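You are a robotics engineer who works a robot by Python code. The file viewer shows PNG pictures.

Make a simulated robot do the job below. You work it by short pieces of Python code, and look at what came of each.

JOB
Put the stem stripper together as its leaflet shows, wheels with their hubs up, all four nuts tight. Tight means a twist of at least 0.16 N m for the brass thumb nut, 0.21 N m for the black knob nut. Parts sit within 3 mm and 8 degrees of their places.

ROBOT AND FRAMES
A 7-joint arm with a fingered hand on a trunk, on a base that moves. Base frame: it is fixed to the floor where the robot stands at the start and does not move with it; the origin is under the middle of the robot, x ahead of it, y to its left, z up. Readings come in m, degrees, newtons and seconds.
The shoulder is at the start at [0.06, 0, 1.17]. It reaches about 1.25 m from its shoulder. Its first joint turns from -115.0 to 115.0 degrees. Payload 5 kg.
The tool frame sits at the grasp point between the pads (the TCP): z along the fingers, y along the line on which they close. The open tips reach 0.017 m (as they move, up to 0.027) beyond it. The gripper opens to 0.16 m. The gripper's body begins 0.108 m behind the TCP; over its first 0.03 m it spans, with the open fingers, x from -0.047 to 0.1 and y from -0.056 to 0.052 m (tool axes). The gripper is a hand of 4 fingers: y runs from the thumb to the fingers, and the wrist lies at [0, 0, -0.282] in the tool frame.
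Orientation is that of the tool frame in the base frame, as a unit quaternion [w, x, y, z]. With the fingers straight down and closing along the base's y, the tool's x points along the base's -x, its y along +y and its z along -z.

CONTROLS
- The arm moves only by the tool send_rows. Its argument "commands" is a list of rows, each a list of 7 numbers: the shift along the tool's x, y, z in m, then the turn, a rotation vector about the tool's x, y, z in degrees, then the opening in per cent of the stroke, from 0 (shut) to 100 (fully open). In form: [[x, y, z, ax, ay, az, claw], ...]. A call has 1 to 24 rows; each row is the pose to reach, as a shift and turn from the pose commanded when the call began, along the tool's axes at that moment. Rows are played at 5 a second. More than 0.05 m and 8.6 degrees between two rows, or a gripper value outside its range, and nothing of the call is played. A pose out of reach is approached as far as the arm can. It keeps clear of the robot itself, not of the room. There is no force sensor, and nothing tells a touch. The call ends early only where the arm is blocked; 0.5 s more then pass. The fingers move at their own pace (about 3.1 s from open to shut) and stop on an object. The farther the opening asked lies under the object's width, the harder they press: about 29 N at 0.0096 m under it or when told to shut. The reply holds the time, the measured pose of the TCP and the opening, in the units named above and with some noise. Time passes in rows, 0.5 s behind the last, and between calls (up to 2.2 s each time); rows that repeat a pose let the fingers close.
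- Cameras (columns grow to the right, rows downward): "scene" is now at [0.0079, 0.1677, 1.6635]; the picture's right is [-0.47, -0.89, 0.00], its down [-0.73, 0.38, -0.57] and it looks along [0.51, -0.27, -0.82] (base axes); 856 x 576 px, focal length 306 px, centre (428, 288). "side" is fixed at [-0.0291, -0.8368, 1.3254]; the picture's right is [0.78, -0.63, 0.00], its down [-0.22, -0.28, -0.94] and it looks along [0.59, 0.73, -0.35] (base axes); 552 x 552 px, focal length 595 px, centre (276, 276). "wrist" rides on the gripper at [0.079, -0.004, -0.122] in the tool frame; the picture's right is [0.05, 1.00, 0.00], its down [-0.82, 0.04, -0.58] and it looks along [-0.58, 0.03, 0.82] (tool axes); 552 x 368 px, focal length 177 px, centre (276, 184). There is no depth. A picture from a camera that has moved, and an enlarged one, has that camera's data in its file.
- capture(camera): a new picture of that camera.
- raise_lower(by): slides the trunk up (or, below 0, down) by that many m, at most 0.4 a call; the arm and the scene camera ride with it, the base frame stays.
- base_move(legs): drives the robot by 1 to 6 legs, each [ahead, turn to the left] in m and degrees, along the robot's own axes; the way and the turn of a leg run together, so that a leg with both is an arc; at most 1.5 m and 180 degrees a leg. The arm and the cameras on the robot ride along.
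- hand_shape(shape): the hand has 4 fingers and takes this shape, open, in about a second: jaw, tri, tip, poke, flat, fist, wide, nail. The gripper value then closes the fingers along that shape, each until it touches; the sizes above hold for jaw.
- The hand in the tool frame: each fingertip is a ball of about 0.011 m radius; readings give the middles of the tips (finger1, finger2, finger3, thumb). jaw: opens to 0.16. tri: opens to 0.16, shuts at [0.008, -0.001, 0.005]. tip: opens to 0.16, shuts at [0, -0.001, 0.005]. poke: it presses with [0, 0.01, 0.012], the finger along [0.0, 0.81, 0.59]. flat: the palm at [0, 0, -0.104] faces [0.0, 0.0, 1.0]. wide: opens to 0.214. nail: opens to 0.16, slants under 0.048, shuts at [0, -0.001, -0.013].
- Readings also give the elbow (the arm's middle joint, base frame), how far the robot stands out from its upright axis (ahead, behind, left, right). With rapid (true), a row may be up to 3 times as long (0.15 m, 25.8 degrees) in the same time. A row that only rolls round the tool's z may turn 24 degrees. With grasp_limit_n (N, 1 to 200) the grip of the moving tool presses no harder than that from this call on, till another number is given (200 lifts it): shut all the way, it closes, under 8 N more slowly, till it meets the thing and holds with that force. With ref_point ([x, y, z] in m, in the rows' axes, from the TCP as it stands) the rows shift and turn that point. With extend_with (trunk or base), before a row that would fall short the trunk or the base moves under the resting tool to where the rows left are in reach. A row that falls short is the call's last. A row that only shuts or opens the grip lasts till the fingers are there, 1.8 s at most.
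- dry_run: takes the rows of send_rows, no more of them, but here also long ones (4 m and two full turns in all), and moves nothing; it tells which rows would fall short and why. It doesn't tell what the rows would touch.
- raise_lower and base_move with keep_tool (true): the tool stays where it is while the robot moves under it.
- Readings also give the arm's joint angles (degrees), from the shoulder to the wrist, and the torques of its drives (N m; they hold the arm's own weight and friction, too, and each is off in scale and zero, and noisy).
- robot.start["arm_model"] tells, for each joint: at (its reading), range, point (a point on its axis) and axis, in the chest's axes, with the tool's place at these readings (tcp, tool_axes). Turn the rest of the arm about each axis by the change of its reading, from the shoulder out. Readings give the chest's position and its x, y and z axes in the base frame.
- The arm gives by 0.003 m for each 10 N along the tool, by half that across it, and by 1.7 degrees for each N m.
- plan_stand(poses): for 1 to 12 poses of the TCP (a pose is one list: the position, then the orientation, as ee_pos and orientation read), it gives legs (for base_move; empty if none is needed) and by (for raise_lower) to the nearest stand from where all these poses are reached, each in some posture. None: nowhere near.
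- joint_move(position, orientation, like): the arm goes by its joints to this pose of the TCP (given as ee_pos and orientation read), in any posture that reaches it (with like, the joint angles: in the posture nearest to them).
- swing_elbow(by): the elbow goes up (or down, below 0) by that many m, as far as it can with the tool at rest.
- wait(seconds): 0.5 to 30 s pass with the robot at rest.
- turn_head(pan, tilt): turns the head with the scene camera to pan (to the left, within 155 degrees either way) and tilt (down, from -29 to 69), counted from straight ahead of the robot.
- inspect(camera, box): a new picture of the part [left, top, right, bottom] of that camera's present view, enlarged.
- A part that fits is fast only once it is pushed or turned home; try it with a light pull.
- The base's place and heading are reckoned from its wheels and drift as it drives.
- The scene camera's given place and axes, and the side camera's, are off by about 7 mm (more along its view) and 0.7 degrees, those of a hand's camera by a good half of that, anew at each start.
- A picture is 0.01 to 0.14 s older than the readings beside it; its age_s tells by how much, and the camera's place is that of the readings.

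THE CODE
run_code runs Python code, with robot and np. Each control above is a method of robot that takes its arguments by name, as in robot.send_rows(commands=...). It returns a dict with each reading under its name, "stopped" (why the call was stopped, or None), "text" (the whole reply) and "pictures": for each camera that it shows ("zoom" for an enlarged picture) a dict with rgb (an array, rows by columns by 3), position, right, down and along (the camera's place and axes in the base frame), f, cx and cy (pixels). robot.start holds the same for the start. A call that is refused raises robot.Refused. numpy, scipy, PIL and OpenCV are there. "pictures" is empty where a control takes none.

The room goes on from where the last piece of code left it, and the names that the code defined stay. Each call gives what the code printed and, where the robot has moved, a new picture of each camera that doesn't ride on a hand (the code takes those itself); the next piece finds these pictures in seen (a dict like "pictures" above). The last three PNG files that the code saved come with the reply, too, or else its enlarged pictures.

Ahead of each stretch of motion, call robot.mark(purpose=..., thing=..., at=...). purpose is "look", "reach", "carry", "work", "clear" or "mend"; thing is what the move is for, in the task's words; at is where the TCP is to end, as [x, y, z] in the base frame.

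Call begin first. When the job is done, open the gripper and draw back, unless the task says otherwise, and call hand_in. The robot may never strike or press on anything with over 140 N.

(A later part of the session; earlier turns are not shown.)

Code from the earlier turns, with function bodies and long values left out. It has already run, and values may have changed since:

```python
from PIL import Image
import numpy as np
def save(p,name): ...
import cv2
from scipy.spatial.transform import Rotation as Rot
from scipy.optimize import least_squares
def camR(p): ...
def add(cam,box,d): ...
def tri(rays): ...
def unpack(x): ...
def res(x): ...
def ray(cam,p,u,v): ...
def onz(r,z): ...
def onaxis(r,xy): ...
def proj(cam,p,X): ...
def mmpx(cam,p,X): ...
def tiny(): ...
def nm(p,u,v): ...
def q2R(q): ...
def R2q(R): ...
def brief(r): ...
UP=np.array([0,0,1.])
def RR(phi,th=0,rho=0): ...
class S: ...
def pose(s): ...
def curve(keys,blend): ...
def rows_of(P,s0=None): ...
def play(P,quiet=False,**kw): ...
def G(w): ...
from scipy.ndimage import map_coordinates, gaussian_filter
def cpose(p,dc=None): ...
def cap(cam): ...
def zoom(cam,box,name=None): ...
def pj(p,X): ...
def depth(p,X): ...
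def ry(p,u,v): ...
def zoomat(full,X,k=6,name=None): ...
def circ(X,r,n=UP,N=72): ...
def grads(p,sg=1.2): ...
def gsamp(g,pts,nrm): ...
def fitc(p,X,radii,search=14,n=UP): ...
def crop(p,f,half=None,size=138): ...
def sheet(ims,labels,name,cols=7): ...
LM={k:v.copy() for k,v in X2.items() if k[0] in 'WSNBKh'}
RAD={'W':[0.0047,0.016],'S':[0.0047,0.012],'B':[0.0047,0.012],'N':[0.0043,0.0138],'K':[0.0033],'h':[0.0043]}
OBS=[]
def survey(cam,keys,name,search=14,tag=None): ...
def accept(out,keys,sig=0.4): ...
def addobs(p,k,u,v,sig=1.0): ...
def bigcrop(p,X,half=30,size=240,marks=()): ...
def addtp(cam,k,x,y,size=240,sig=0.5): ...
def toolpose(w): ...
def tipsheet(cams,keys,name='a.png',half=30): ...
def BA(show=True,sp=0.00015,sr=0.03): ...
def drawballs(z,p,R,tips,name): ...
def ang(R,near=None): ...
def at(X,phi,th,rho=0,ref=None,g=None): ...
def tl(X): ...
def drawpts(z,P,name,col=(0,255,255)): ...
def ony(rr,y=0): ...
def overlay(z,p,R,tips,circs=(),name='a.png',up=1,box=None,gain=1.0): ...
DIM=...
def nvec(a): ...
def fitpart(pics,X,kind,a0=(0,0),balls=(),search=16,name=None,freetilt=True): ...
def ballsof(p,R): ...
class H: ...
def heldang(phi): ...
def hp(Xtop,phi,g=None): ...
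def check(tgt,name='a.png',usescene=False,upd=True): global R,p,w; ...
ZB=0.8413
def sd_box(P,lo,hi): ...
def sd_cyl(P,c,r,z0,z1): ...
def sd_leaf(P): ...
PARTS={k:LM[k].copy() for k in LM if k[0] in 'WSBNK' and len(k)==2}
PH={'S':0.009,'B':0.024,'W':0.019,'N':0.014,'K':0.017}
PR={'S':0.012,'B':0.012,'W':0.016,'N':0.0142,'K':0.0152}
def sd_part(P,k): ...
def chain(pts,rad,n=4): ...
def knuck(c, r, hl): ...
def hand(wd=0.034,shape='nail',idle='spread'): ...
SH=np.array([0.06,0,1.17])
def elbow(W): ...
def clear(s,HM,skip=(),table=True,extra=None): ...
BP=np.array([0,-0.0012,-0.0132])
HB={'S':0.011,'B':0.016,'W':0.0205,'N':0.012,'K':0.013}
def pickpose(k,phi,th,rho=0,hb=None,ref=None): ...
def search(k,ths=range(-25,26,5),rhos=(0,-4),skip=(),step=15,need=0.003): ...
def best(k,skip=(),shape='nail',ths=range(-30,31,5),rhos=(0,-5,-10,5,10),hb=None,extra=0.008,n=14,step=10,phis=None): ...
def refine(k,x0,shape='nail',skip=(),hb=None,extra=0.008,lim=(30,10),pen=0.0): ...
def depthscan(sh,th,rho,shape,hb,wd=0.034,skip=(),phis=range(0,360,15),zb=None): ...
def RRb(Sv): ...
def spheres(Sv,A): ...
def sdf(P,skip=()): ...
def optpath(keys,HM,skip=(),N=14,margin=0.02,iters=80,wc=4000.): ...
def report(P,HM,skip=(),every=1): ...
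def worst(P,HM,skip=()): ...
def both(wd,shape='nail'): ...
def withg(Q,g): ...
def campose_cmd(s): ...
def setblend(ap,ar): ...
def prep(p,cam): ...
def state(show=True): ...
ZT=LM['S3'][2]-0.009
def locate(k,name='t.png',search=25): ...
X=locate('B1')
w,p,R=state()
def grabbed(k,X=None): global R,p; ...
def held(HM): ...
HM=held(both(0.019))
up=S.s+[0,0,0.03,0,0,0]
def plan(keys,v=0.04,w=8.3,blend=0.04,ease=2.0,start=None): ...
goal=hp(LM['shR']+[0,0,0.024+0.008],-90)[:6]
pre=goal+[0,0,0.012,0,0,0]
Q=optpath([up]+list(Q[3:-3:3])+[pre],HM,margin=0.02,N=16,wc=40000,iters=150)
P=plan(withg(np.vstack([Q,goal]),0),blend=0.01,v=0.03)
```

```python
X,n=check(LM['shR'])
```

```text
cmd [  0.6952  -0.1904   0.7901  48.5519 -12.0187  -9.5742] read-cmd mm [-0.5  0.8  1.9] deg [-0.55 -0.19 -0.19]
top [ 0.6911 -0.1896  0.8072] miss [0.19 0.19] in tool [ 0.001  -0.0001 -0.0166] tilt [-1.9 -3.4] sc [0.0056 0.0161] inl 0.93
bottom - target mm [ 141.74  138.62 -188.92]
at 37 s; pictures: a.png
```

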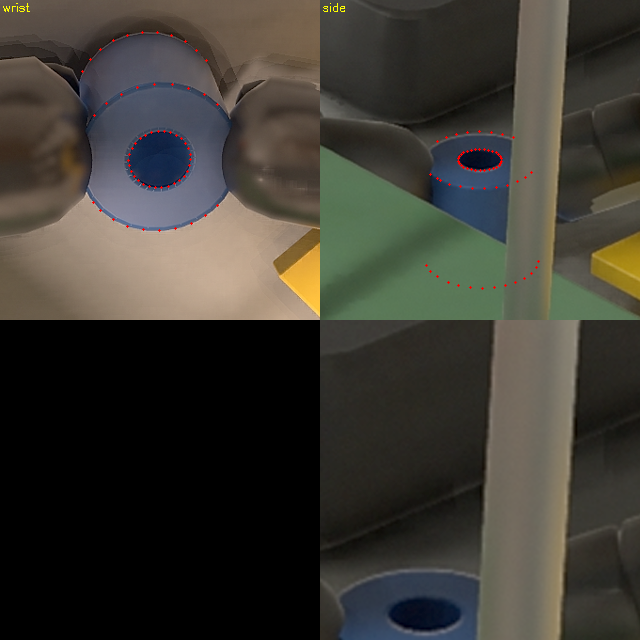

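```python
S.ep=np.zeros(3);S.eR=np.eye(3)
def plan24(keys,v=0.03,blend=0.01,ease=2.0,w=8.3,vmax=0.044,start=None):
    while True:
        P=plan(keys,v=v,w=w,blend=blend,ease=ease,start=start)
        if len(P)<=24 or v>=vmax: return P
        v=min(v*1.06,vmax);w=min(w+0.05,8.5);ease=max(ease-0.08,1.5)
P=plan24(withg(np.vstack([Q,goal]),0));print(len(P));worst(P[2:],HM)
if len(P)<=24:
    print(robot.dry_run(commands=rows_of(P))['text'][:40]);r=play(P)
```

```text
24
rows 22 worst [('shR', 5, 'part', 21.0), ('shelf', 16, 'cam', 1.3), ('shL', 16, 'palm', 1.7), ('poL', 18, 'palm', 1.3), ('poR', 19, 'f3', 11.0)]
every row is in reach
fingertips at the 
t 42.8 stopped None pos [0.5503, -0.3311, 0.9882] q [-0.107, -0.699, 0.707, -0.027] w 0.0168
 tips [[0.0297, 0.1064, 0.0003], [0.0001, 0.0185, -0.0117], [-0.0307, 0.0952, 0.0052], [-0.0004, -0.0221, -0.0145]]
 j [57.0, 32.1, 36.2, 113.6, 137.8, -49.7, 6.6] tq [-2.08, -38.63, 8.42, -12.73, -0.29, -0.61, -0.45] chest 1.1702 elbow [0.244, -0.2322, 1.574]
 err mm [ 1.5496  0.5253 -0.7036] deg [-0.0893  0.0606 -0.0424]
at 43 s; pictures: scene, side
```

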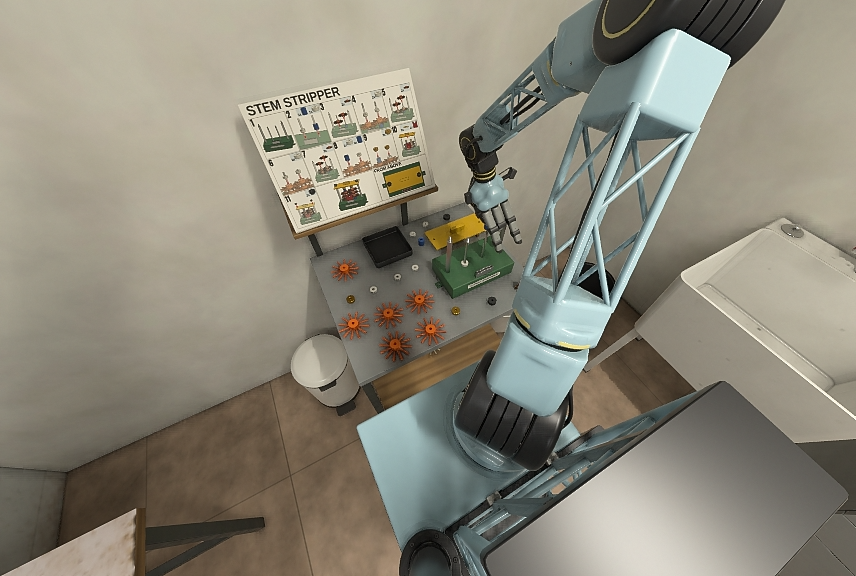

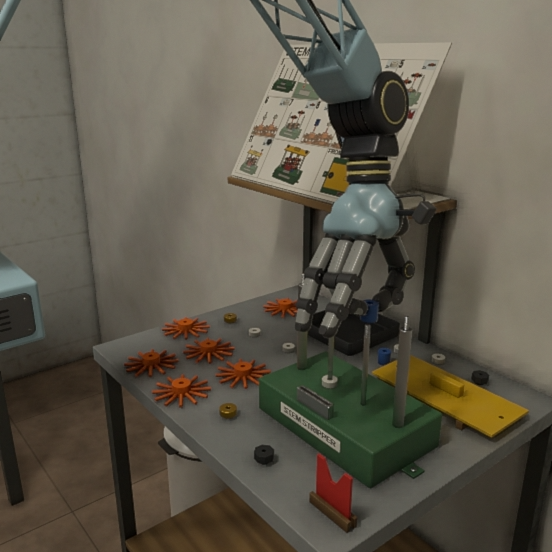

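```python
X,n=check(LM['shR']);print(S.r['text'])
zoom('scene',[425,215,568,311],'b.png')
```

```text
cmd [  0.5488  -0.3316   0.9889 -90.     -10.8008  -6.4485] read-cmd mm [2.6 1.2 0.6] deg [ 0.11 -0.04 -0.26]
top [ 0.5519 -0.3294  1.0051] miss [0.06 0.06] in tool [ 0.0013 -0.     -0.0161] tilt [ 0.9 -0.9] sc [-0.0046  0.0088] inl 0.89
bottom - target mm [1.42 0.03 8.95]
time: 42.8
ee_pos: [0.5503, -0.3311, 0.9882]
orientation: [-0.107, -0.699, 0.707, -0.027]
grip_width: 0.0168
shape: nail
fingertips: [[0.0297, 0.1064, 0.0003], [0.0001, 0.0185, -0.0117], [-0.0307, 0.0952, 0.0052], [-0.0004, -0.0221, -0.0145]]
joint angles: [57.0, 32.1, 36.2, 113.6, 137.8, -49.7, 6.6]
joint torques: [-2.08, -38.63, 8.42, -12.73, -0.29, -0.61, -0.45]
elbow: [0.244, -0.2322, 1.574]
joints allow a turn about the tool's z of: [180.0, -200.0]
trunk travel left (down, up): [-0.525, 0.465]
robot x, y, heading: [-0.0046, -0.0021, -0.1]
stands out: [0.644, 0.31, 0.35, 0.409]
chest position: [0.0002, -0.0004, 1.1702]
chest axes: [[1.0, 0.0, -0.0002], [0.0, 1.0, 0.0002], [0.0002, -0.0002, 1.0]]
head pan, tilt: [-27.8, 55.2]
at 43 s; pictures: a.png, b.png
```

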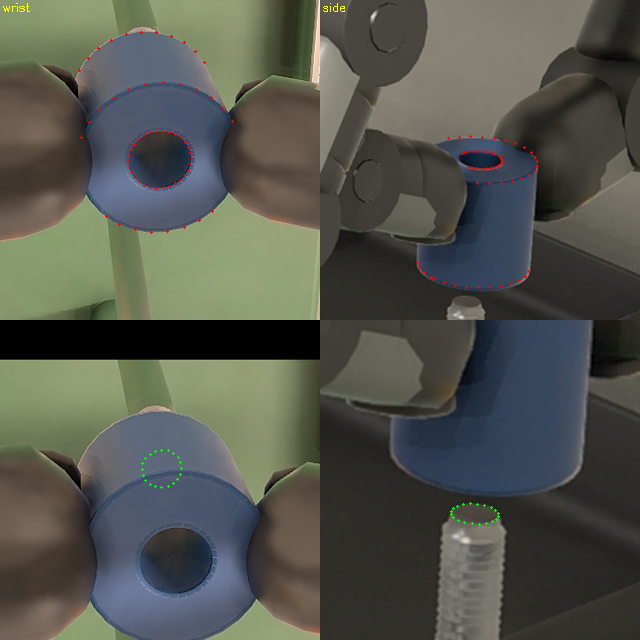

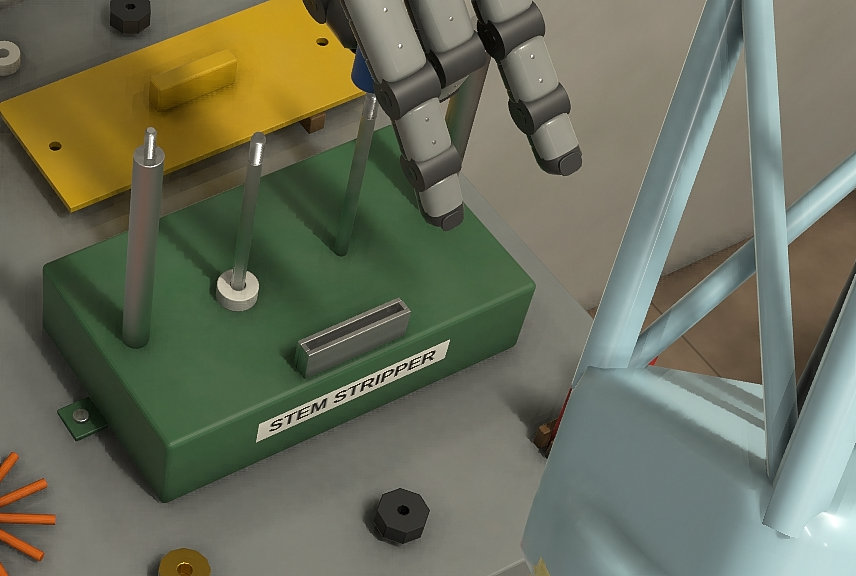

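```python
SLOT_scene=zoom('scene',[425,215,568,311])
def fixpose(keys,name='b.png',search=12,qmin=0.6):
    w=cap('wrist');ims=[];ls=[];M=[]
    for k in keys:
        X=PARTS[k] if k in PARTS else LM[k];z=zoomat(w,X)
        if z is None: continue
        f=fitc(z,X,RAD[k[0]],search);ok=f['q']>qmin and abs(f['s'][-1]-1)<0.13
        ims.append(crop(z,f,half=max(25,np.abs(f['pts']-f['uv']).max()*1.5)));ls.append('%s %.2f %.2f%s'%(k,f['q'],f['s'][-1],'' if ok else ' X'))
        if ok: M.append((z,X,f['uv'],k))
    sheet(ims,ls,name)
    def res(x):
        r=[x[:3]/0.0007,x[3:]/0.001]
        for z,X,uv,k in M:
            o,_=cpose(z);Y=o+Rot.from_rotvec(x[3:]).inv().apply(X-x[:3]-o);r.append((pj(z,Y)-uv)/np.hypot(0.6,0.00015*z['f']/depth(z,X)))
        return np.concatenate(r)
    s=least_squares(res,np.zeros(6),x_scale=1e-3,loss='soft_l1');o,_=cpose(w)
    dp=s.x[:3]+np.cross(s.x[3:],w['tp']-o)
    print('pose fix mm',np.round(dp*1000,2),'deg',np.round(np.degrees(s.x[3:]),2),'res',np.round(s.fun[6:],1),[m[3] for m in M]);return dp,s.x
dp,_=fixpose(['poR','shL','poL','K1','K2','hR','N2','hL'])
save(w,'c.png')
```

```text
pose fix mm [ 0.5   0.28 -0.12] deg [-0.05  0.1   0.02] res [-1.6  1.1  0.5 -0.2  0.4  0.1  1.6  1.6 -0.3 -1.9  0.8  0.1 -4.4 -1.6] ['poR', 'shL', 'K1', 'K2', 'hR', 'N2', 'hL']
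at 43 s; pictures: b.png, c.png
```

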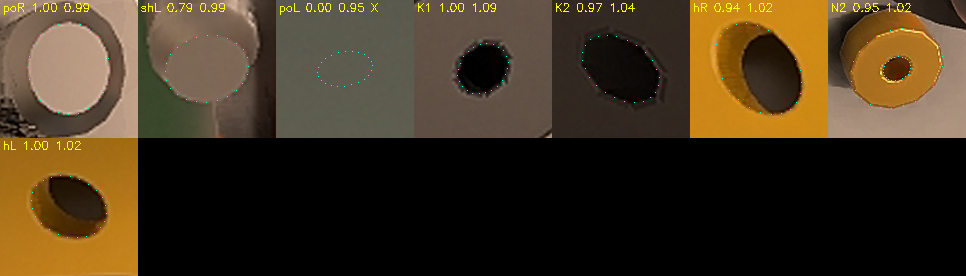

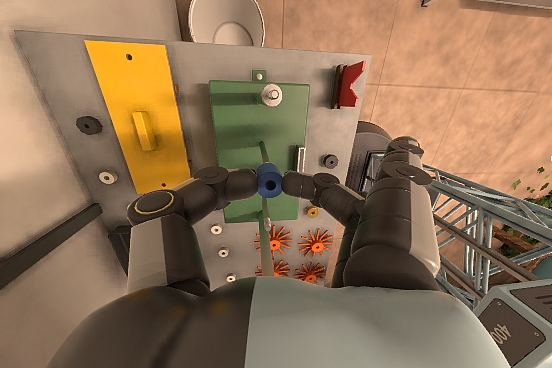

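```python
def addobs(p,k,u,v,sig=1.0): OBS.append(dict(cam=p['cam'],k=k,m=nm(p,u,v),f=p['f'],o0=p['o0'],R0=p['R0'],sig=sig))
oc=survey('wrist',['poR','shL','K1','K2','hR','N2','hL','S6','S4','S3','W3','W5'],'t.png',14)
accept(oc,[k for k in oc if oc[k][1]['q']>0.75],0.6)
ob=survey('scene',['K1','N2','hR','K2','W5'],'t.png',8);accept(ob,[k for k in ob if ob[k][1]['q']>0.8],0.4)
BA(1,sp=0.0004,sr=0.06);print([(k,LM[k]) for k in['poL','shL','shR','poR']])
BL_w=zoom('wrist',[305,50,397,111],'a.png');SL_w=zoom('wrist',[255,125,347,186],'b.png');HD_w=zoom('wrist',[95,100,187,161],'c.png');BL_s=zoom('side',[290,445,382,537])
```

```text
cost 42.85977199848471 362
scene [ 0.8  -3.24 -0.49  0.15 -0.27  0.3 ] +- [0.96 0.81 0.84 0.05 0.06 0.06]
side [ 1.31 -4.88 -4.13  0.1   0.21  0.06] +- [0.95 0.68 0.86 0.02 0.05 0.02]
wrist [  3.47   1.82 -15.95  -0.27   0.17   0.57] +- [0.29 0.34 0.54 0.04 0.04 0.05]
views [[-0.05  0.36  0.03 -0.08 -0.08 -0.04]
 [ 0.11 -0.49  0.48  0.07  0.06  0.  ]
 [ 0.07  0.07 -0.4  -0.02 -0.04  0.03]
 [-0.54 -0.26 -0.05 -0.02 -0.01  0.1 ]
 [-0.18  0.1   0.04  0.05  0.08 -0.01]
 [ 0.76  0.05 -0.07  0.    0.   -0.06]]
out wrist hL 9 [-3.0004 -0.9263]
[('poL', array([ 0.5515, -0.1903,  1.0083])), ('shL', array([ 0.551 , -0.2572,  0.9723])), ('shR', array([ 0.5505, -0.3292,  0.9723])), ('poR', array([ 0.55  , -0.3963,  1.0083]))]
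at 43 s; pictures: a.png, b.png, c.png
```

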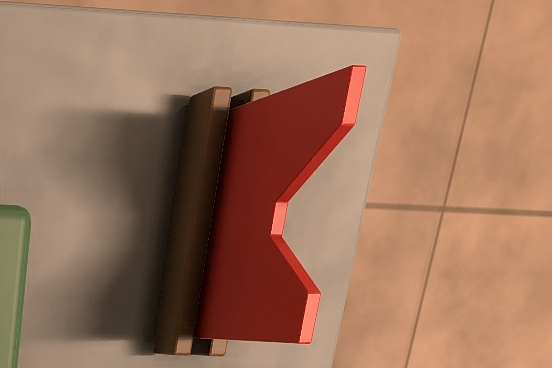

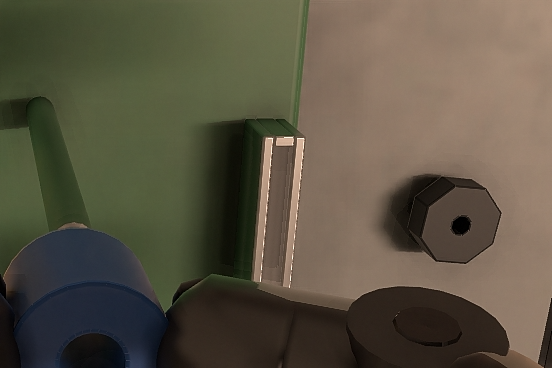

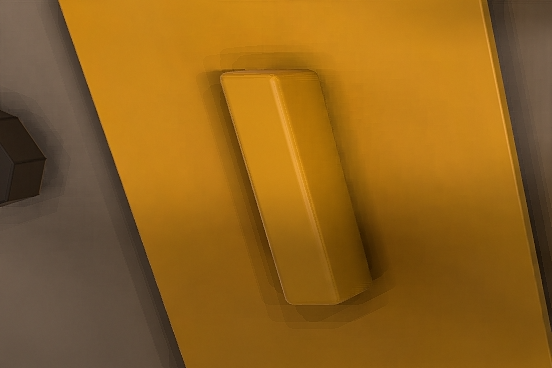

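```python
s0=np.r_[S.s,0];d=np.array([-0.0018,-0.00045,-0.006,0,0,0,0])
r=play([s0+d*[0.6,0.6,0.4,0,0,0,0],s0+d*[1,1,0.8,0,0,0,0],s0+d])
```

```text
t 43.9 stopped None pos [0.546, -0.3318, 0.9815] q [-0.106, -0.699, 0.706, -0.027] w 0.0168
 tips [[0.0297, 0.1064, 0.0003], [0.0001, 0.0185, -0.0117], [-0.0307, 0.0952, 0.0052], [-0.0004, -0.0221, -0.0145]]
 j [56.9, 32.4, 35.8, 114.1, 137.2, -49.0, 7.0] tq [-1.66, -37.9, 8.36, -12.78, -0.29, -0.46, -0.37] chest 1.1702 elbow [0.2442, -0.2372, 1.5706]
 err mm [-0.9504  0.2753 -1.4036] deg [-0.0123 -0.0082  0.0408]
at 44 s; pictures: scene, side
```

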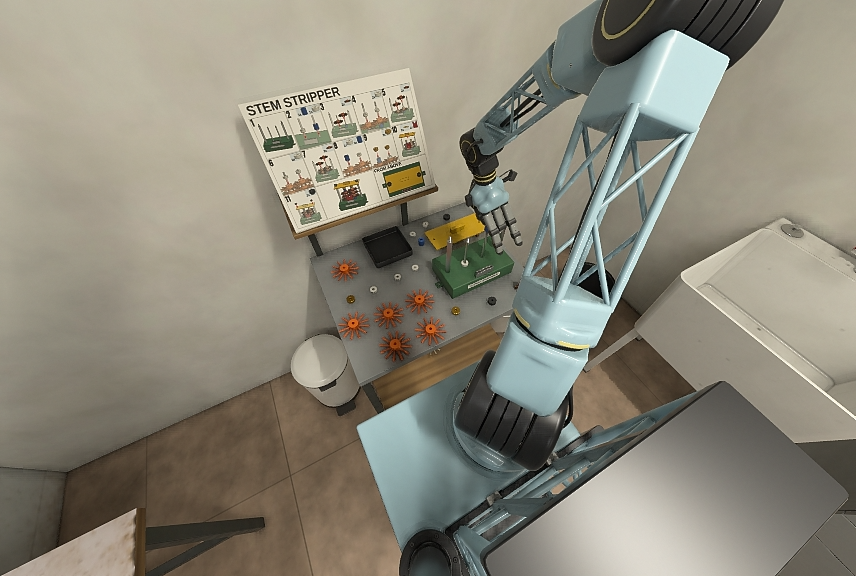

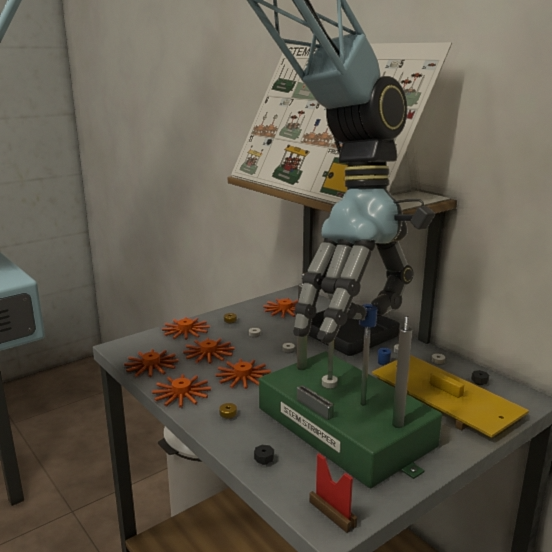

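```python
def check(tgt,keys=(),name='a.png',upd=True,quiet=False):
    global w,p,R
    w,p,R=state();h=DIM[H.kind][2];x=np.zeros(6)
    if keys: dp,x=fixpose(keys,name='t.png')
    def fx(z):
        o,_=cpose(z);Rx=Rot.from_rotvec(x[3:]).as_matrix();z['o0']=o+x[:3]+Rx@(z['o0']-o);z['R0']=Rx@z['R0'];return z
    o,_=cpose(w);Rx=Rot.from_rotvec(x[3:]).as_matrix();p=o+x[:3]+Rx@(p-o);R=Rx@R;S.ep=p-S.s[:3];S.eR=R@RR(*S.s[3:6]).T
    Xh=p+R@H.p;n=R@H.n
    pics=[fx(zoomat(w,Xh)),zoomat(cap('side'),Xh)]
    F=fitpart(pics,Xh,H.kind,a0=(-n[1],n[0]),balls=ballsof(p,R),name='t.png')
    X,e=tri([ry(z,*u) for z,u in zip(pics,F['uv'])]);n=F['n'];Xb=X-n*PH[H.kind]
    print('top',X,'miss',np.round(np.array(e)*1000,2),'in tool',tl(X),'tilt',np.round(np.degrees(F['a']),1),'sc',F['sc'][:,0],'inl %.2f'%F['inl'])
    print('bottom - target mm',np.round((Xb-tgt)*1000,2))
    if upd: H.p=tl(X);H.n=R.T@n
    A=np.array(Image.open('t.png'));ims=[A[:,320*i:320*i+320] for i in range(len(pics))]
    for z in pics[:2]:
        half=0.022*z['f']/depth(z,X);im,uv,k=bigcrop(z,(Xb+tgt)/2,half=half,size=320);im=(255*(im/255.)**0.75).astype('uint8')
        for q in pj(z,np.vstack([circ(tgt,RAD['s' if tgt[2]<0.99 else 'p'][0],N=20),[tgt-[0,0,t] for t in np.arange(0.004,0.06,0.004)]])): x_=(q-uv)*k+160;cv2.circle(im,(int(x_[0]),int(x_[1])),1,(0,255,0),-1)
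        for q in pj(z,circ(Xb,DIM[H.kind][1],n,N=20)): x_=(q-uv)*k+160;cv2.circle(im,(int(x_[0]),int(x_[1])),1,(255,0,255),-1)
        ims.append(im)
    sheet(ims,['']*len(ims),name,2);import os;os.remove('t.png')
    return Xb-tgt,n
d,n=check(LM['shR'],['poR','shL','K1','K2','hR','N2'])
def lowest(HM,skip=(),need=0.005,zmin=0.84):
    s=S.s.copy()
    while s[2]>zmin and clear(s-[0,0,0.002,0,0,0],HM,skip=skip)[0][0]>need: s[2]-=0.002
    print('lowest',s[2],clear(s-[0,0,0.002,0,0,0],HM,skip=skip)[:2]);return s[2]
lowest(both(0.03))
```

```text
cmd [  0.547   -0.3321   0.9829 -90.     -10.8008  -6.4485] read-cmd mm [ 1.   0.9 -0.2] deg [ 0.03  0.12 -0.02]
pose fix mm [-0.29 -0.15  0.32] deg [-0.01 -0.07 -0.05] res [ 0.5 -0.1  0.5 -0.  -0.7  0.6  0.4  0.9 -0.3 -3.1 -0.6  0.1] ['poR', 'shL', 'K1', 'K2', 'hR', 'N2']
top [ 0.5492 -0.3298  0.9988] miss [0.04 0.04] in tool [ 0.0009 -0.0002 -0.016 ] tilt [ 0.3 -0.8] sc [-0.0009  0.0096] inl 0.89
bottom - target mm [-0.97 -0.39  2.52]
lowest 0.8769036069455699 [(np.float64(0.0036568149041846555), 'poR', np.str_('cam')), (np.float64(0.006923209521738995), 'shL', np.str_('palm'))]
at 44 s; pictures: a.png
```

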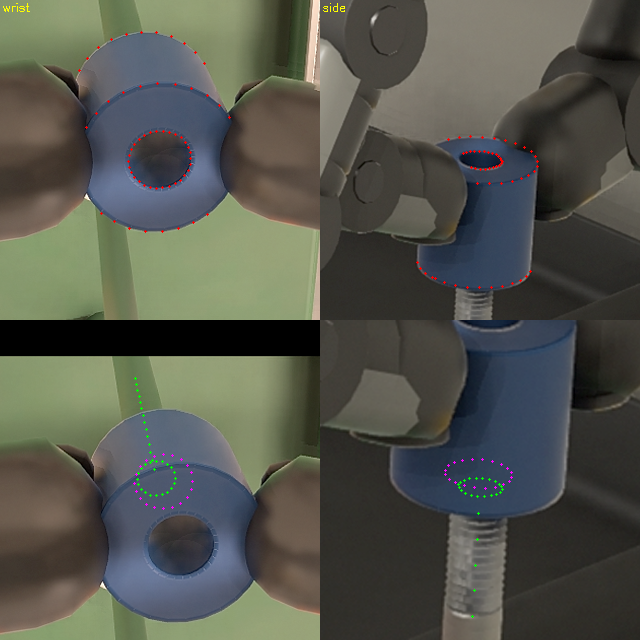

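```python
s0=np.r_[S.s,0]+[0.001,0.0004,0,0,0,0,0]
dz=[0.0008,0.003,0.007,0.012,0.019,0.028,0.040,0.053,0.066,0.079,0.090,0.098,0.103]
r=play([s0-[0,0,z,0,0,0,0] for z in dz])
```

```text
t 47.0 stopped None pos [0.5466, -0.3318, 0.8788] q [-0.106, -0.699, 0.706, -0.027] w 0.0172
 tips [[0.0297, 0.1064, 0.0003], [0.0001, 0.0185, -0.0117], [-0.0307, 0.0952, 0.0052], [0.0, -0.0237, -0.0142]]
 j [51.6, 41.1, 29.1, 114.9, 128.0, -41.3, 16.0] tq [-1.88, -42.08, 8.59, -10.41, -0.13, -0.54, -0.38] chest 1.1703 elbow [0.2972, -0.266, 1.5231]
 err mm [-1.3504 -0.1247 -1.1036] deg [-0.0123 -0.0082  0.0408]
at 47 s; pictures: scene, side
```

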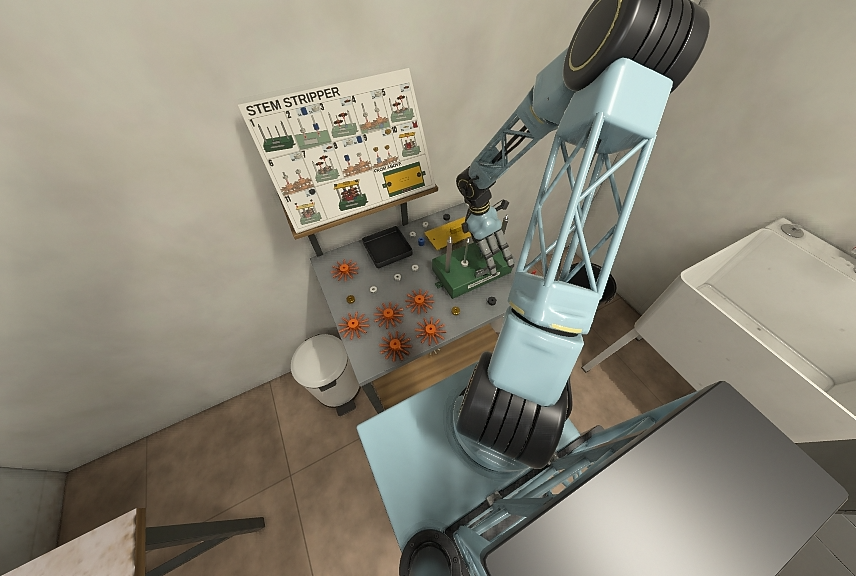

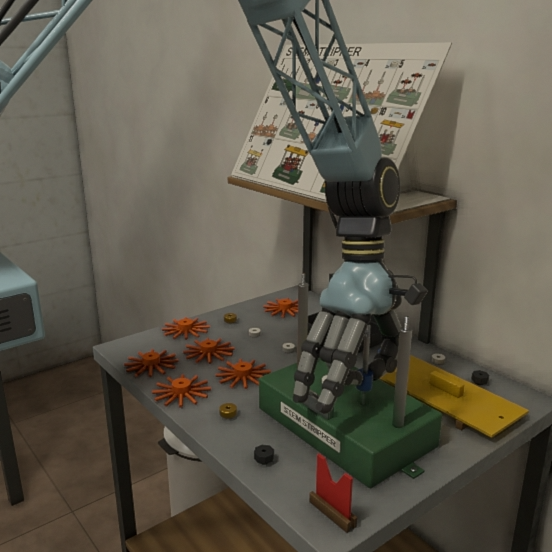

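```python
PARTS['B1']=np.r_[LM['shR'][:2],ZB+0.024]
kw=dict(ths=range(-30,31,5),rhos=(0,-4,-8,-12),n=5,step=10)
gone=['W4','W5']
o=best('S2',skip=gone,**kw);o=best('S3',skip=gone,**kw);o=best('S4',skip=gone,**kw)
gone=['W4','W5','W2','W3','S2','S3','S4']
o=best('S5',skip=gone,**kw);o=best('S6',skip=gone,**kw);o=best('W6',skip=gone,**kw)
tiny()
```

```text
S2 nail (150, 5, -12) [(np.float64(21.6), 'N1', 'f2'), (np.float64(22.1), 'W6', 'f3'), (np.float64(27.3), 'table', 'f1')]
S2 nail (150, 20, -12) [(np.float64(17.1), 'N1', 'f1'), (np.float64(18.1), 'table', 'f1'), (np.float64(28.2), 'W2', 'thumb')]
S2 nail (180, 5, -8) [(np.float64(12.6), 'N1', 'f2'), (np.float64(15.4), 'S3', 'thumb'), (np.float64(16.0), 'W1', 'f1')]
S2 nail (180, 20, -12) [(np.float64(11.5), 'W1', 'f1'), (np.float64(12.2), 'S3', 'thumb'), (np.float64(15.0), 'N1', 'f2')]
S2 nail (320, -15, -12) [(np.float64(10.3), 'W3', 'f3'), (np.float64(13.9), 'shelf', 'wrist'), (np.float64(14.8), 'W2', 'f3')]
S3 nail (140, 10, -12) [(np.float64(19.3), 'tray', 'f3'), (np.float64(20.9), 'W3', 'thumb'), (np.float64(24.3), 'S4', 'thumb')]
S3 nail (140, 25, -12) [(np.float64(14.8), 'table', 'f1'), (np.float64(15.0), 'W3', 'thumb'), (np.float64(22.7), 'W6', 'f1')]
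S3 nail (70, 15, -12) [(np.float64(11.7), 'tray', 'f1'), (np.float64(14.6), 'shelf', 'wrist'), (np.float64(16.8), 'W3', 'thumb')]
S3 nail (80, 0, -12) [(np.float64(10.9), 'tray', 'f3'), (np.float64(11.5), 'W3', 'thumb'), (np.float64(30.0), 'table', 'f1')]
S3 nail (20, -20, -12) [(np.float64(10.7), 'S4', 'f2'), (np.float64(11.9), 'base', 'f3'), (np.float64(12.8), 'tray', 'f1')]
S4 nail (190, 10, -8) [(np.float64(10.1), 'poL', 'cam'), (np.float64(11.3), 'S3', 'f2'), (np.float64(15.1), 'shelf', 'wrist')]
S4 nail (50, 0, -12) [(np.float64(8.2), 'B2', 'f1'), (np.float64(9.9), 'plate', 'f3'), (np.float64(12.0), 'tray', 'f2')]
S4 nail (220, 20, -12) [(np.float64(7.0), 'poL', 'cam'), (np.float64(7.1), 'W3', 'f1'), (np.float64(14.1), 'tray', 'thumb')]
S4 nail (110, 5, -12) [(np.float64(6.6), 'tray', 'f2'), (np.float64(8.8), 'base', 'thumb'), (np.float64(20.8), 'tabL', 'thumb')]
S4 nail (80, -10, -12) [(np.float64(6.1), 'tray', 'f2'), (np.float64(6.3), 'B2', 'f3'), (np.float64(16.9), 'poL', 'wrist')]
S5 nail (240, 30, -8) [(np.float64(1.7), 'B2', 'f2'), (np.float64(3.0), 'leaf', 'fore'), (np.float64(3.4), 'tray', 'f3')]
S5 nail (210, 30, -12) [(np.float64(-11.8), 'tray', 'f1'), (np.float64(-9.0), 'shelf', 'fore'), (np.float64(-4.6), 'S6', 'thumb')]
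S5 nail (270, 30, 0) [(np.float64(-14.4), 'B2', 'f2'), (np.float64(-14.3), 'spR', 'thumb'), (np.float64(-11.3), 'table', 'f1')]
S5 nail (160, 30, -12) [(np.float64(-19.0), 'shelf', 'fore'), (np.float64(-15.0), 'plate', 'thumb'), (np.float64(-13.0), 'tray', 'f2')]
S5 nail (20, -30, -12) [(np.float64(-19.2), 'shelf', 'fore'), (np.float64(-13.2), 'tray', 'thumb'), (np.float64(-7.5), 'leaf', 'fore')]
S6 nail (210, 15, -12) [(np.float64(2.5), 'B2', 'f1'), (np.float64(4.9), 'tray', 'f3'), (np.float64(9.2), 'plate', 'f2')]
S6 nail (220, 30, -12) [(np.float64(-2.7), 'plate', 'f2'), (np.float64(-2.0), 'B2', 'f1'), (np.float64(3.5), 'wall', 'thumb')]
S6 nail (180, 10, -12) [(np.float64(-5.5), 'tray', 'f1'), (np.float64(-3.2), 'leaf', 'fore'), (np.float64(1.6), 'K2', 'thumb')]
S6 nail (170, 25, -12) [(np.float64(-9.4), 'shelf', 'fore'), (np.float64(-9.4), 'tray', 'f1'), (np.float64(-0.3), 'leaf', 'fore')]
S6 nail (20, -30, -4) [(np.float64(-10.1), 'wall', 'f1'), (np.float64(-10.0), 'shelf', 'fore'), (np.float64(-6.6), 'K2', 'f3')]
W6 nail (160, 30, -12) [(np.float64(15.0), 'shelf', 'wrist'), (np.float64(26.3), 'tray', 'thumb'), (np.float64(28.4), 'leaf', 'fore')]
W6 nail (190, 30, 0) [(np.float64(4.1), 'shelf', 'wrist'), (np.float64(10.1), 'table', 'f1'), (np.float64(19.0), 'leaf', 'fore')]
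W6 nail (130, 30, -12) [(np.float64(-0.9), 'spL', 'f3'), (np.float64(2.3), 'shelf', 'wrist'), (np.float64(14.9), 'leaf', 'fore')]
W6 nail (340, -30, 0) [(np.float64(-1.8), 'table', 'f3'), (np.float64(-0.6), 'shelf', 'wrist'), (np.float64(1.0), 'tray', 'f1')]
W6 nail (10, -30, -12) [(np.float64(-3.7), 'tray', 'f3'), (np.float64(12.3), 'shelf', 'wrist'), (np.float64(20.9), 'table', 'f3')]
at 47 s; pictures: t.png
```

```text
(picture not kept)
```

```python
def phase(z,c):
    t=np.linspace(0,2*np.pi,720,endpoint=False);acc=0
    I=z['rgb'].astype(float);O=(I[...,0]-I[...,2])/(I.sum(-1)+10)
    for r_ in(0.03,0.036,0.042):
        q=pj(z,np.c_[c[0]+r_*np.cos(t),c[1]+r_*np.sin(t),np.full(720,c[2]-0.014)]);v=map_coordinates(O,[q[:,1]-.5,q[:,0]-.5],order=1);acc+=((v>0.25)*np.exp(12j*t)).mean()
    return np.degrees(np.angle(acc))/12,abs(acc)/3
full=cap('scene');PHS={}
for k in['W1','W2','W3','W4','W5','W6']: PHS[k]=phase(zoomat(full,PARTS[k]),PARTS[k])[0];print(k,phase(zoomat(full,PARTS[k]),PARTS[k]))
HB['W']=0.0195;HB['S']=0.0105
def show(k,phi,th,rho=0,shape='nail',hb=None,extra=0.010,skip=()):
    s=pickpose(k,phi,th,rho,hb,None if shape=='nail' else np.array([0,-0.0012,0.0052]))
    for idle in('spread','relaxed'): print(k,phi,th,rho,idle,[(round(float(o[0])*1000,1),o[1],str(o[2])) for o in clear(s,hand(2*PR[k[0]]+extra,shape,idle),skip=(k,)+tuple(skip))[:4]])
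    return s
show('W5',-90,5);show('W4',-90,5);show('W4',-90,-10,skip=['W5']);show('W5',-90,-10,skip=['W4'])
for th in(0,5,10): depthscan('shL',th,0,'nail',0.0195,wd=0.04,phis=(255,270,285),zb=ZB+0.009,skip=('S1','B1'))
for th in(-5,-10,-15): depthscan('shR',th,0,'nail',0.0195,wd=0.04,phis=(255,270,285),zb=ZB+0.024,skip=('S1','B1'))
tiny()
```

```text
W1 (np.float64(-0.4253089761584406), np.float64(0.28120852230251764))
W2 (np.float64(-0.40061320532220623), np.float64(0.2808229557605061))
W3 (np.float64(-0.40126505830691345), np.float64(0.2828192129095682))
W4 (np.float64(-0.4035175189285576), np.float64(0.28370976954989563))
W5 (np.float64(-2.6611680989914), np.float64(0.2782326950373143))
W6 (np.float64(13.881456187506918), np.float64(0.29082956919553854))
W5 -90 5 0 spread [(10.4, 'W3', 'thumb'), (45.2, 'W2', 'thumb'), (56.9, 'table', 'f1'), (61.1, 'W4', 'thumb')]
W5 -90 5 0 relaxed [(10.4, 'W3', 'thumb'), (38.6, 'table', 'f1'), (45.2, 'W2', 'thumb'), (61.1, 'W4', 'thumb')]
W4 -90 5 0 spread [(9.2, 'W2', 'thumb'), (47.1, 'W1', 'thumb'), (52.7, 'table', 'f1'), (62.5, 'W5', 'f2')]
W4 -90 5 0 relaxed [(9.2, 'W2', 'thumb'), (33.4, 'table', 'f1'), (47.1, 'W1', 'thumb'), (59.1, 'W5', 'f1')]
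W4 -90 -10 0 spread [(10.2, 'W2', 'thumb'), (45.0, 'W1', 'thumb'), (50.4, 'table', 'f3'), (83.0, 'W3', 'thumb')]
W4 -90 -10 0 relaxed [(10.2, 'W2', 'thumb'), (32.4, 'table', 'f3'), (45.0, 'W1', 'thumb'), (83.0, 'W3', 'thumb')]
W5 -90 -10 0 spread [(11.0, 'W3', 'thumb'), (43.1, 'W2', 'thumb'), (54.8, 'table', 'f3'), (81.0, 'N2', 'thumb')]
W5 -90 -10 0 relaxed [(11.0, 'W3', 'thumb'), (37.7, 'table', 'f3'), (43.1, 'W2', 'thumb'), (81.0, 'N2', 'thumb')]
shL 0 0 nail 255:30 270:30 285:25
shL 5 0 nail 255:15 270:15 285:15
shL 10 0 nail 255:20 270:20 285:20
shR -5 0 nail 255:5 270:10 285:5
shR -10 0 nail 255:5 270:5 285:5
shR -15 0 nail 255:15 270:10 285:15
at 47 s; pictures: t.png
```

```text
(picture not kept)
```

```python
def leave(ztop=0.985): s=S.s.copy();s[2]=max(ztop,s[2]+0.01);return s
def reach(k,phi,th,rho,wopen,wgrip,vias=(),dz=0.028,ztop=0.985,shape='nail',hb=None,v=0.032,margin=0.02,skip=()):
    goal=pickpose(k,phi,th,rho,hb,None if shape=='nail' else np.array([0,-0.0012,0.0052]));pre=goal+[0,0,dz,0,0,0];top=leave(ztop);HM=both(wgrip,shape)
    Q=optpath([top]+list(vias)+[pre+[0,0,0.02,0,0,0]],HM,margin=margin,wc=40000,N=12,iters=120,skip=skip)
    K=withg(np.vstack([Q,pre]),G(wgrip));K[0,6]=G(wopen)
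    P=plan24(K,v=v,start=np.r_[S.s,G(wopen)],blend=0.015);worst(P,HM,skip);return goal,P
S.ep=np.zeros(3);S.eR=np.eye(3)
goal,P=reach('W5',-105,5,0,0.033,0.042,vias=[[0.50,-0.28,1.0,-95,-5,-3],[0.42,-0.12,0.92,-100,0,0]])
report(P,both(0.042),every=2);print(robot.dry_run(commands=rows_of(P))['text'][:300]);tiny()
```

```text
rows 18 worst [('shR', 16, 'thumb', 2.7), ('poR', 16, 'cam', 0.0), ('shL', 17, 'palm', 0.0), ('poL', 19, 'thumb', 8.7), ('W5', 21, 'thumb', 17.0)]
[ 0.548 -0.332  0.888] [-90. -11.  -6.  21.] [(16, 'shR', 'thumb'), (16, 'poR', 'cam')]
[ 0.548 -0.332  0.942] [-90. -11.  -6.  21.] [(16, 'shR', 'thumb'), (54, 'poR', 'thumb')]
[ 0.534 -0.315  0.987] [-91. -10.  -5.  26.] [(20, 'shR', 'thumb'), (48, 'shL', 'thumb')]
[ 0.491 -0.27   0.985] [-94.  -6.  -2.  26.] [(21, 'shL', 'thumb'), (44, 'shR', 'thumb')]
[ 0.454 -0.224  0.966] [-98.  -3.   0.  26.] [(25, 'poL', 'thumb'), (29, 'shL', 'thumb')]
[ 0.431 -0.177  0.934] [-100.   -1.    1.   26.] [(26, 'poL', 'thumb'), (61, 'shL', 'thumb')]
[ 0.419 -0.128  0.898] [-102.    2.    1.   26.] [(50, 'poL', 'thumb'), (70, 'base', 'thumb')]
[ 0.41  -0.078  0.862] [-104.    4.    0.   26.] [(65, 'W5', 'f2'), (69, 'base', 'thumb')]
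[ 0.404 -0.044  0.824] [-105.    5.   -0.   26.] [(28, 'W5', 'thumb'), (44, 'W3', 'thumb')]
would fall short: row 16, 17, 18 (row 16: joint 4 at its end (1 is at the shoulder); short by 0.031 m and 1.0 degrees; the last pose is in reach with the trunk moved by 0.05 m; with extend_with the robot looks for a place from which the rows are in reach)
fingertips at the last pose, as now bent (ba
at 47 s; pictures: scene, side, t.png
```

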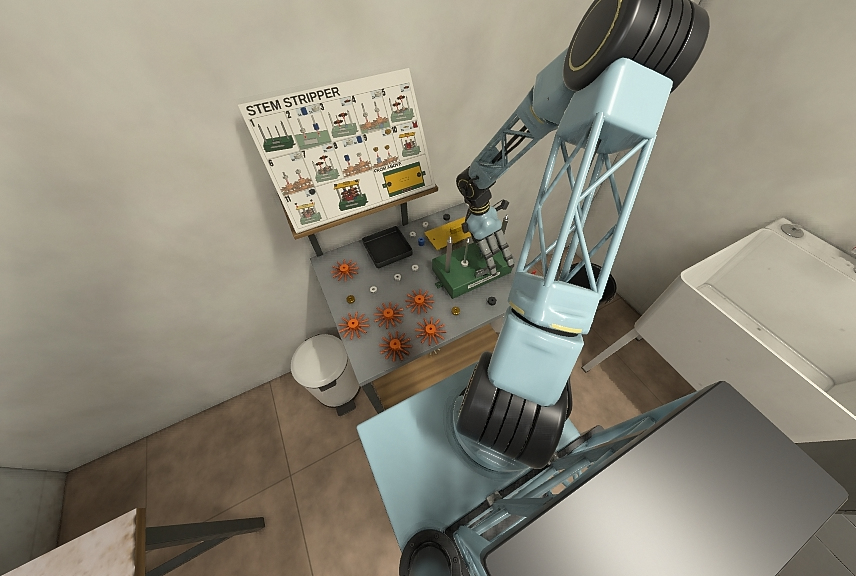

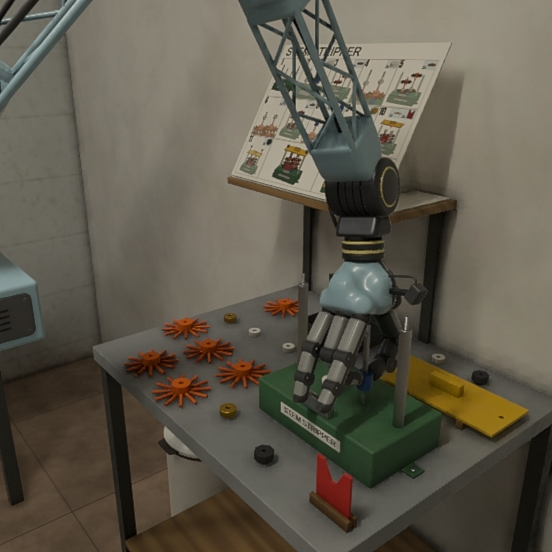

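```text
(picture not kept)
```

```python
show('W5',-45,11)
goal,P=reach('W5',-45,11,0,0.033,0.042,vias=[[0.50,-0.28,1.0,-80,-5,-3],[0.43,-0.12,0.92,-55,8,0]])
print([round(float(np.linalg.norm(s[:3]-0.282*RR(*s[3:6])[:,2]-SH)),3) for s in P])
print(robot.dry_run(commands=rows_of(np.vstack([P,np.r_[goal,26]])))['text'][:300]);tiny()
```

```text
W5 -45 11 0 spread [(14.2, 'table', 'f1'), (25.2, 'W4', 'thumb'), (30.3, 'W3', 'thumb'), (31.9, 'W2', 'thumb')]
W5 -45 11 0 relaxed [(-6.9, 'table', 'f1'), (25.2, 'W4', 'thumb'), (30.3, 'W3', 'thumb'), (31.9, 'W2', 'thumb')]
rows 18 worst [('shR', 16, 'thumb', 3.3), ('poR', 16, 'cam', 0.0), ('shL', 17, 'palm', 0.0), ('poL', 19, 'thumb', 7.7), ('table', 20, 'f1', 17.0)]
[0.59, 0.59, 0.592, 0.595, 0.57, 0.535, 0.502, 0.473, 0.449, 0.431, 0.418, 0.407, 0.4, 0.395, 0.392, 0.392, 0.395, 0.396]
every row is in reach
fingertips at the last pose, as now bent (base frame): [[0.348, -0.14, 0.782], [0.391, -0.059, 0.8], [0.313, -0.09, 0.789], [0.42, -0.03, 0.802]]
at 47 s; pictures: scene, side, t.png
```

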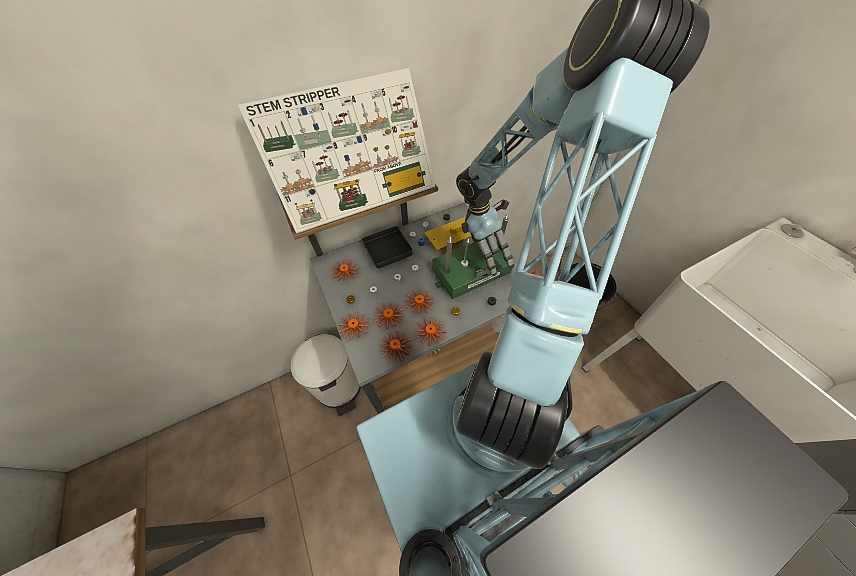

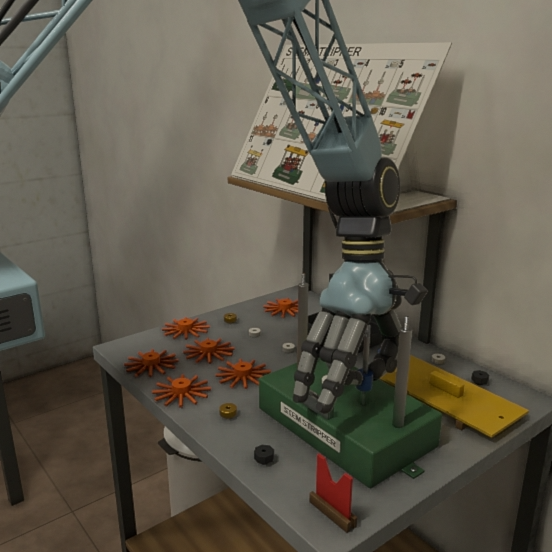

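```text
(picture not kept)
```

```python
def mark(pu,th,a): robot.mark(purpose=pu,thing=th,at=[round(float(x),3) for x in a[:3]])
mark('reach','wheel',goal)
r=play(np.vstack([np.r_[S.s,G(0.033)],P]))
```

```text
t 52.3 stopped None pos [0.4015, -0.0437, 0.8156] q [-0.036, 0.92, -0.381, -0.089] w 0.0403
 tips [[0.03, 0.123, -0.0132], [0.0003, 0.0308, -0.0106], [-0.0299, 0.1256, -0.0148], [0.0, -0.0337, -0.0139]]
 j [45.3, 42.6, 36.0, 141.9, 121.9, -21.4, -2.2] tq [-2.06, -33.7, 8.08, -3.55, 0.18, -0.27, -0.34] chest 1.1703 elbow [0.3339, -0.2407, 1.5142]
 err mm [-0.4422  0.9247 -1.017 ] deg [-0.0542  0.0736  0.0168]
at 52 s; pictures: scene, side
```

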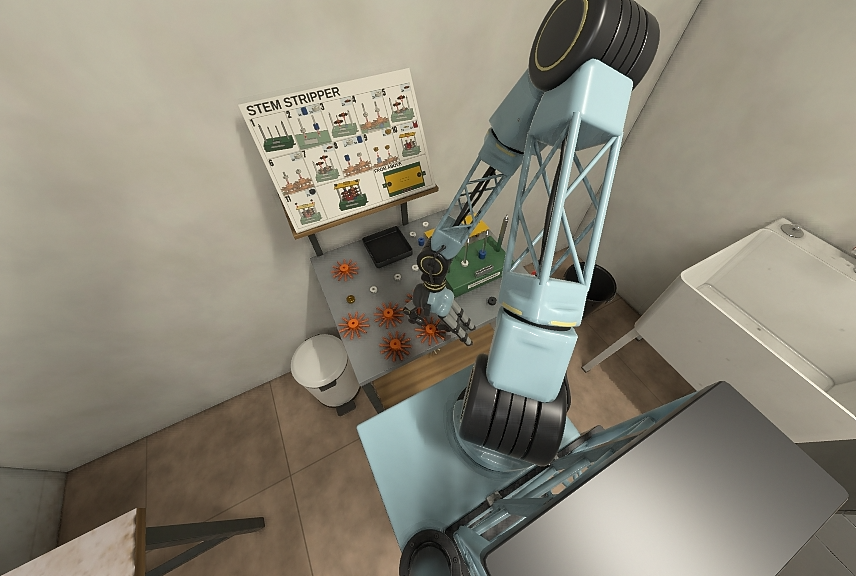

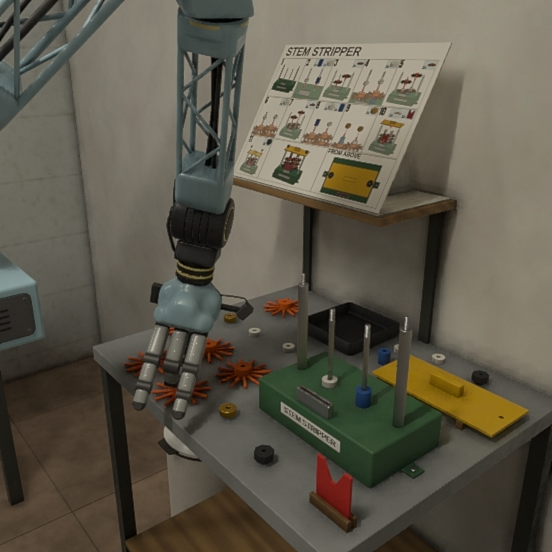

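```python
w,p,R=state();save(w,'a.png');X=locate('W5');print(phase(zoomat(w,X,3),X))
zoom('side',[300,340,392,432],'b.png')
```

```text
cmd [  0.4019  -0.0446   0.8166 -45.      11.       0.    ] read-cmd mm [0.7 1.1 0.4] deg [ 0.    0.16 -0.21]
W5 [ 0.4044 -0.0461  0.8012] moved mm [-0.1 -0.5  0. ] q 0.78 scale [0.9777 0.9987]
(np.float64(-2.7261365739319032), np.float64(0.24643795819645778))
at 52 s; pictures: a.png, t.png, b.png
```

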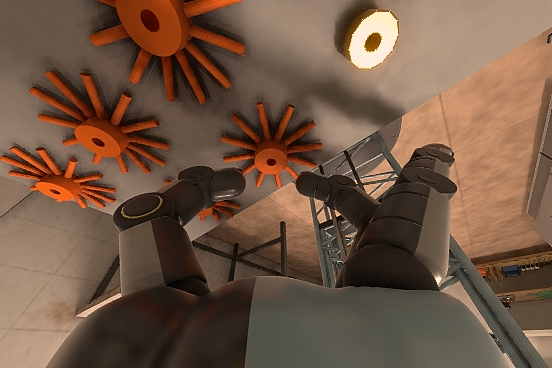

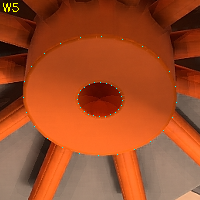

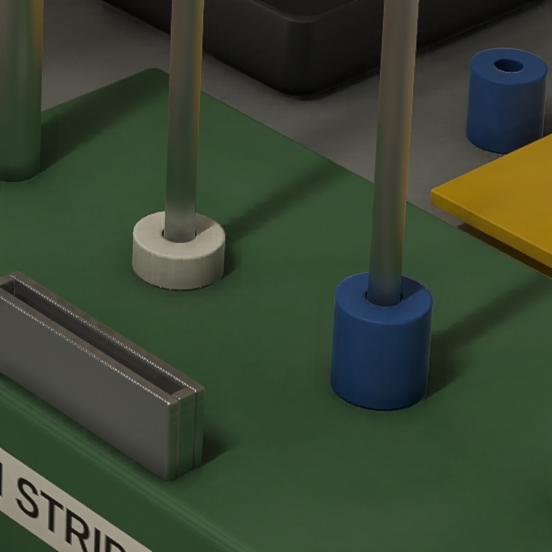

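```python
S.ep=np.zeros(3);S.eR=np.eye(3)
X=(X+PARTS['W5'])/2;g=at([X[0],X[1],ZT+HB['W']],-45,11,0,ref=BP)
def grasprows(g,lift=(0.004,0.011,0.02,0.03)):
    c=g.copy();c[6]=0;return np.array([g,c,c]+[c+[0,0,z,0,0,0,0] for z in lift])
def expect(k,g,X=None):
    p_,R_=pose(g);X=PARTS[k] if X is None else X;H.kind=k[0];H.name=k;H.p=R_.T@(X-p_);H.p[1]=-0.001;H.n=R_.T@UP;H.phi0=g[3];PARTS.pop(k,None)
r=play(np.vstack([plan([g],v=0.009),grasprows(g)]),grasp_limit_n=10);expect('W5',g,X)
```

```text
t 56.0 stopped None pos [0.4018, -0.046, 0.8185] q [-0.034, 0.92, -0.381, -0.088] w 0.0267
 tips [[0.0298, 0.1116, -0.0036], [0.0, 0.0226, -0.0121], [-0.0299, 0.1049, -0.0014], [-0.0005, -0.028, -0.0135]]
 j [45.9, 42.4, 36.6, 142.0, 121.9, -21.9, -2.3] tq [-1.4, -33.5, 8.4, -3.86, 0.23, -0.21, -0.43] chest 1.1702 elbow [0.331, -0.24, 1.5145]
 err mm [-0.0795 -1.1277 -0.117 ] deg [-0.3086  0.0555  0.0329]
at 56 s; pictures: scene, side
```

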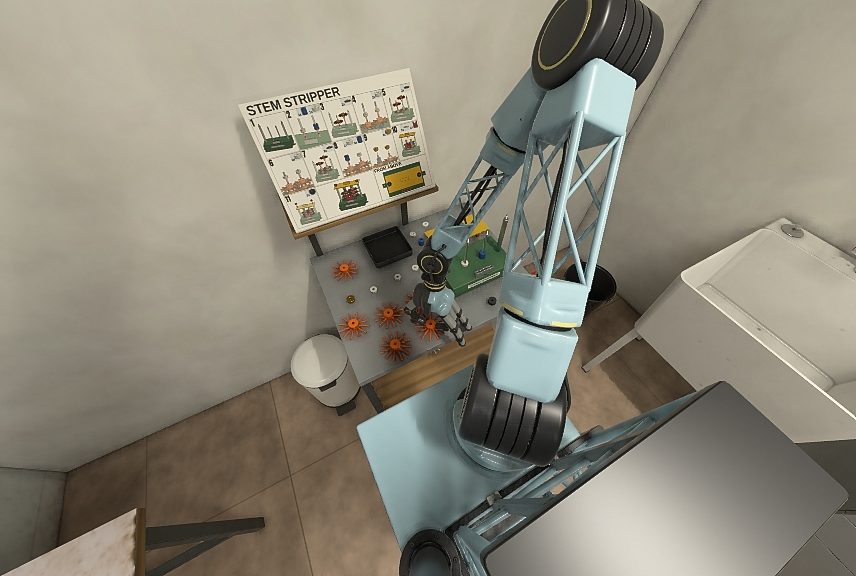

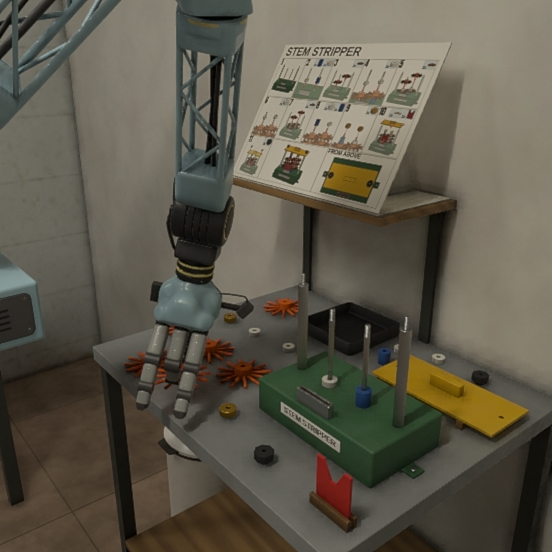

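```python
def inhand(name='a.png',side=False):
    global w,p,R
    w,p,R=state();Xh=p+R@H.p;n=R@H.n;z=zoomat(w,Xh)
    F=fitpart([z],Xh,H.kind,a0=(-n[1],n[0]),balls=ballsof(p,R),name=name,search=24)
    o,d=ry(z,*F['uv'][0]);X=o+d*np.linalg.norm(Xh-o)
    print('in hand',tl(X),'expected',H.p,'tilt',np.round(np.degrees(F['a']),1),'sc',F['sc'][0],'inl %.2f'%F['inl']);return X,F
X,F=inhand();zoom('side',[130,320,260,450],'b.png');zoom('wrist',[184,110,368,233],'c.png')
```

```text
cmd [  0.4019  -0.0449   0.8186 -45.      11.       0.    ] read-cmd mm [ 1.4 -0.6  0.8] deg [-0.23  0.01 -0.21]
in hand [ 0.0006 -0.0014 -0.0124] expected [ 0.0001 -0.001  -0.0128] tilt [-1.5  1.1] sc [-0.0116 -0.7436] inl 0.85
at 56 s; pictures: a.png, b.png, c.png
```

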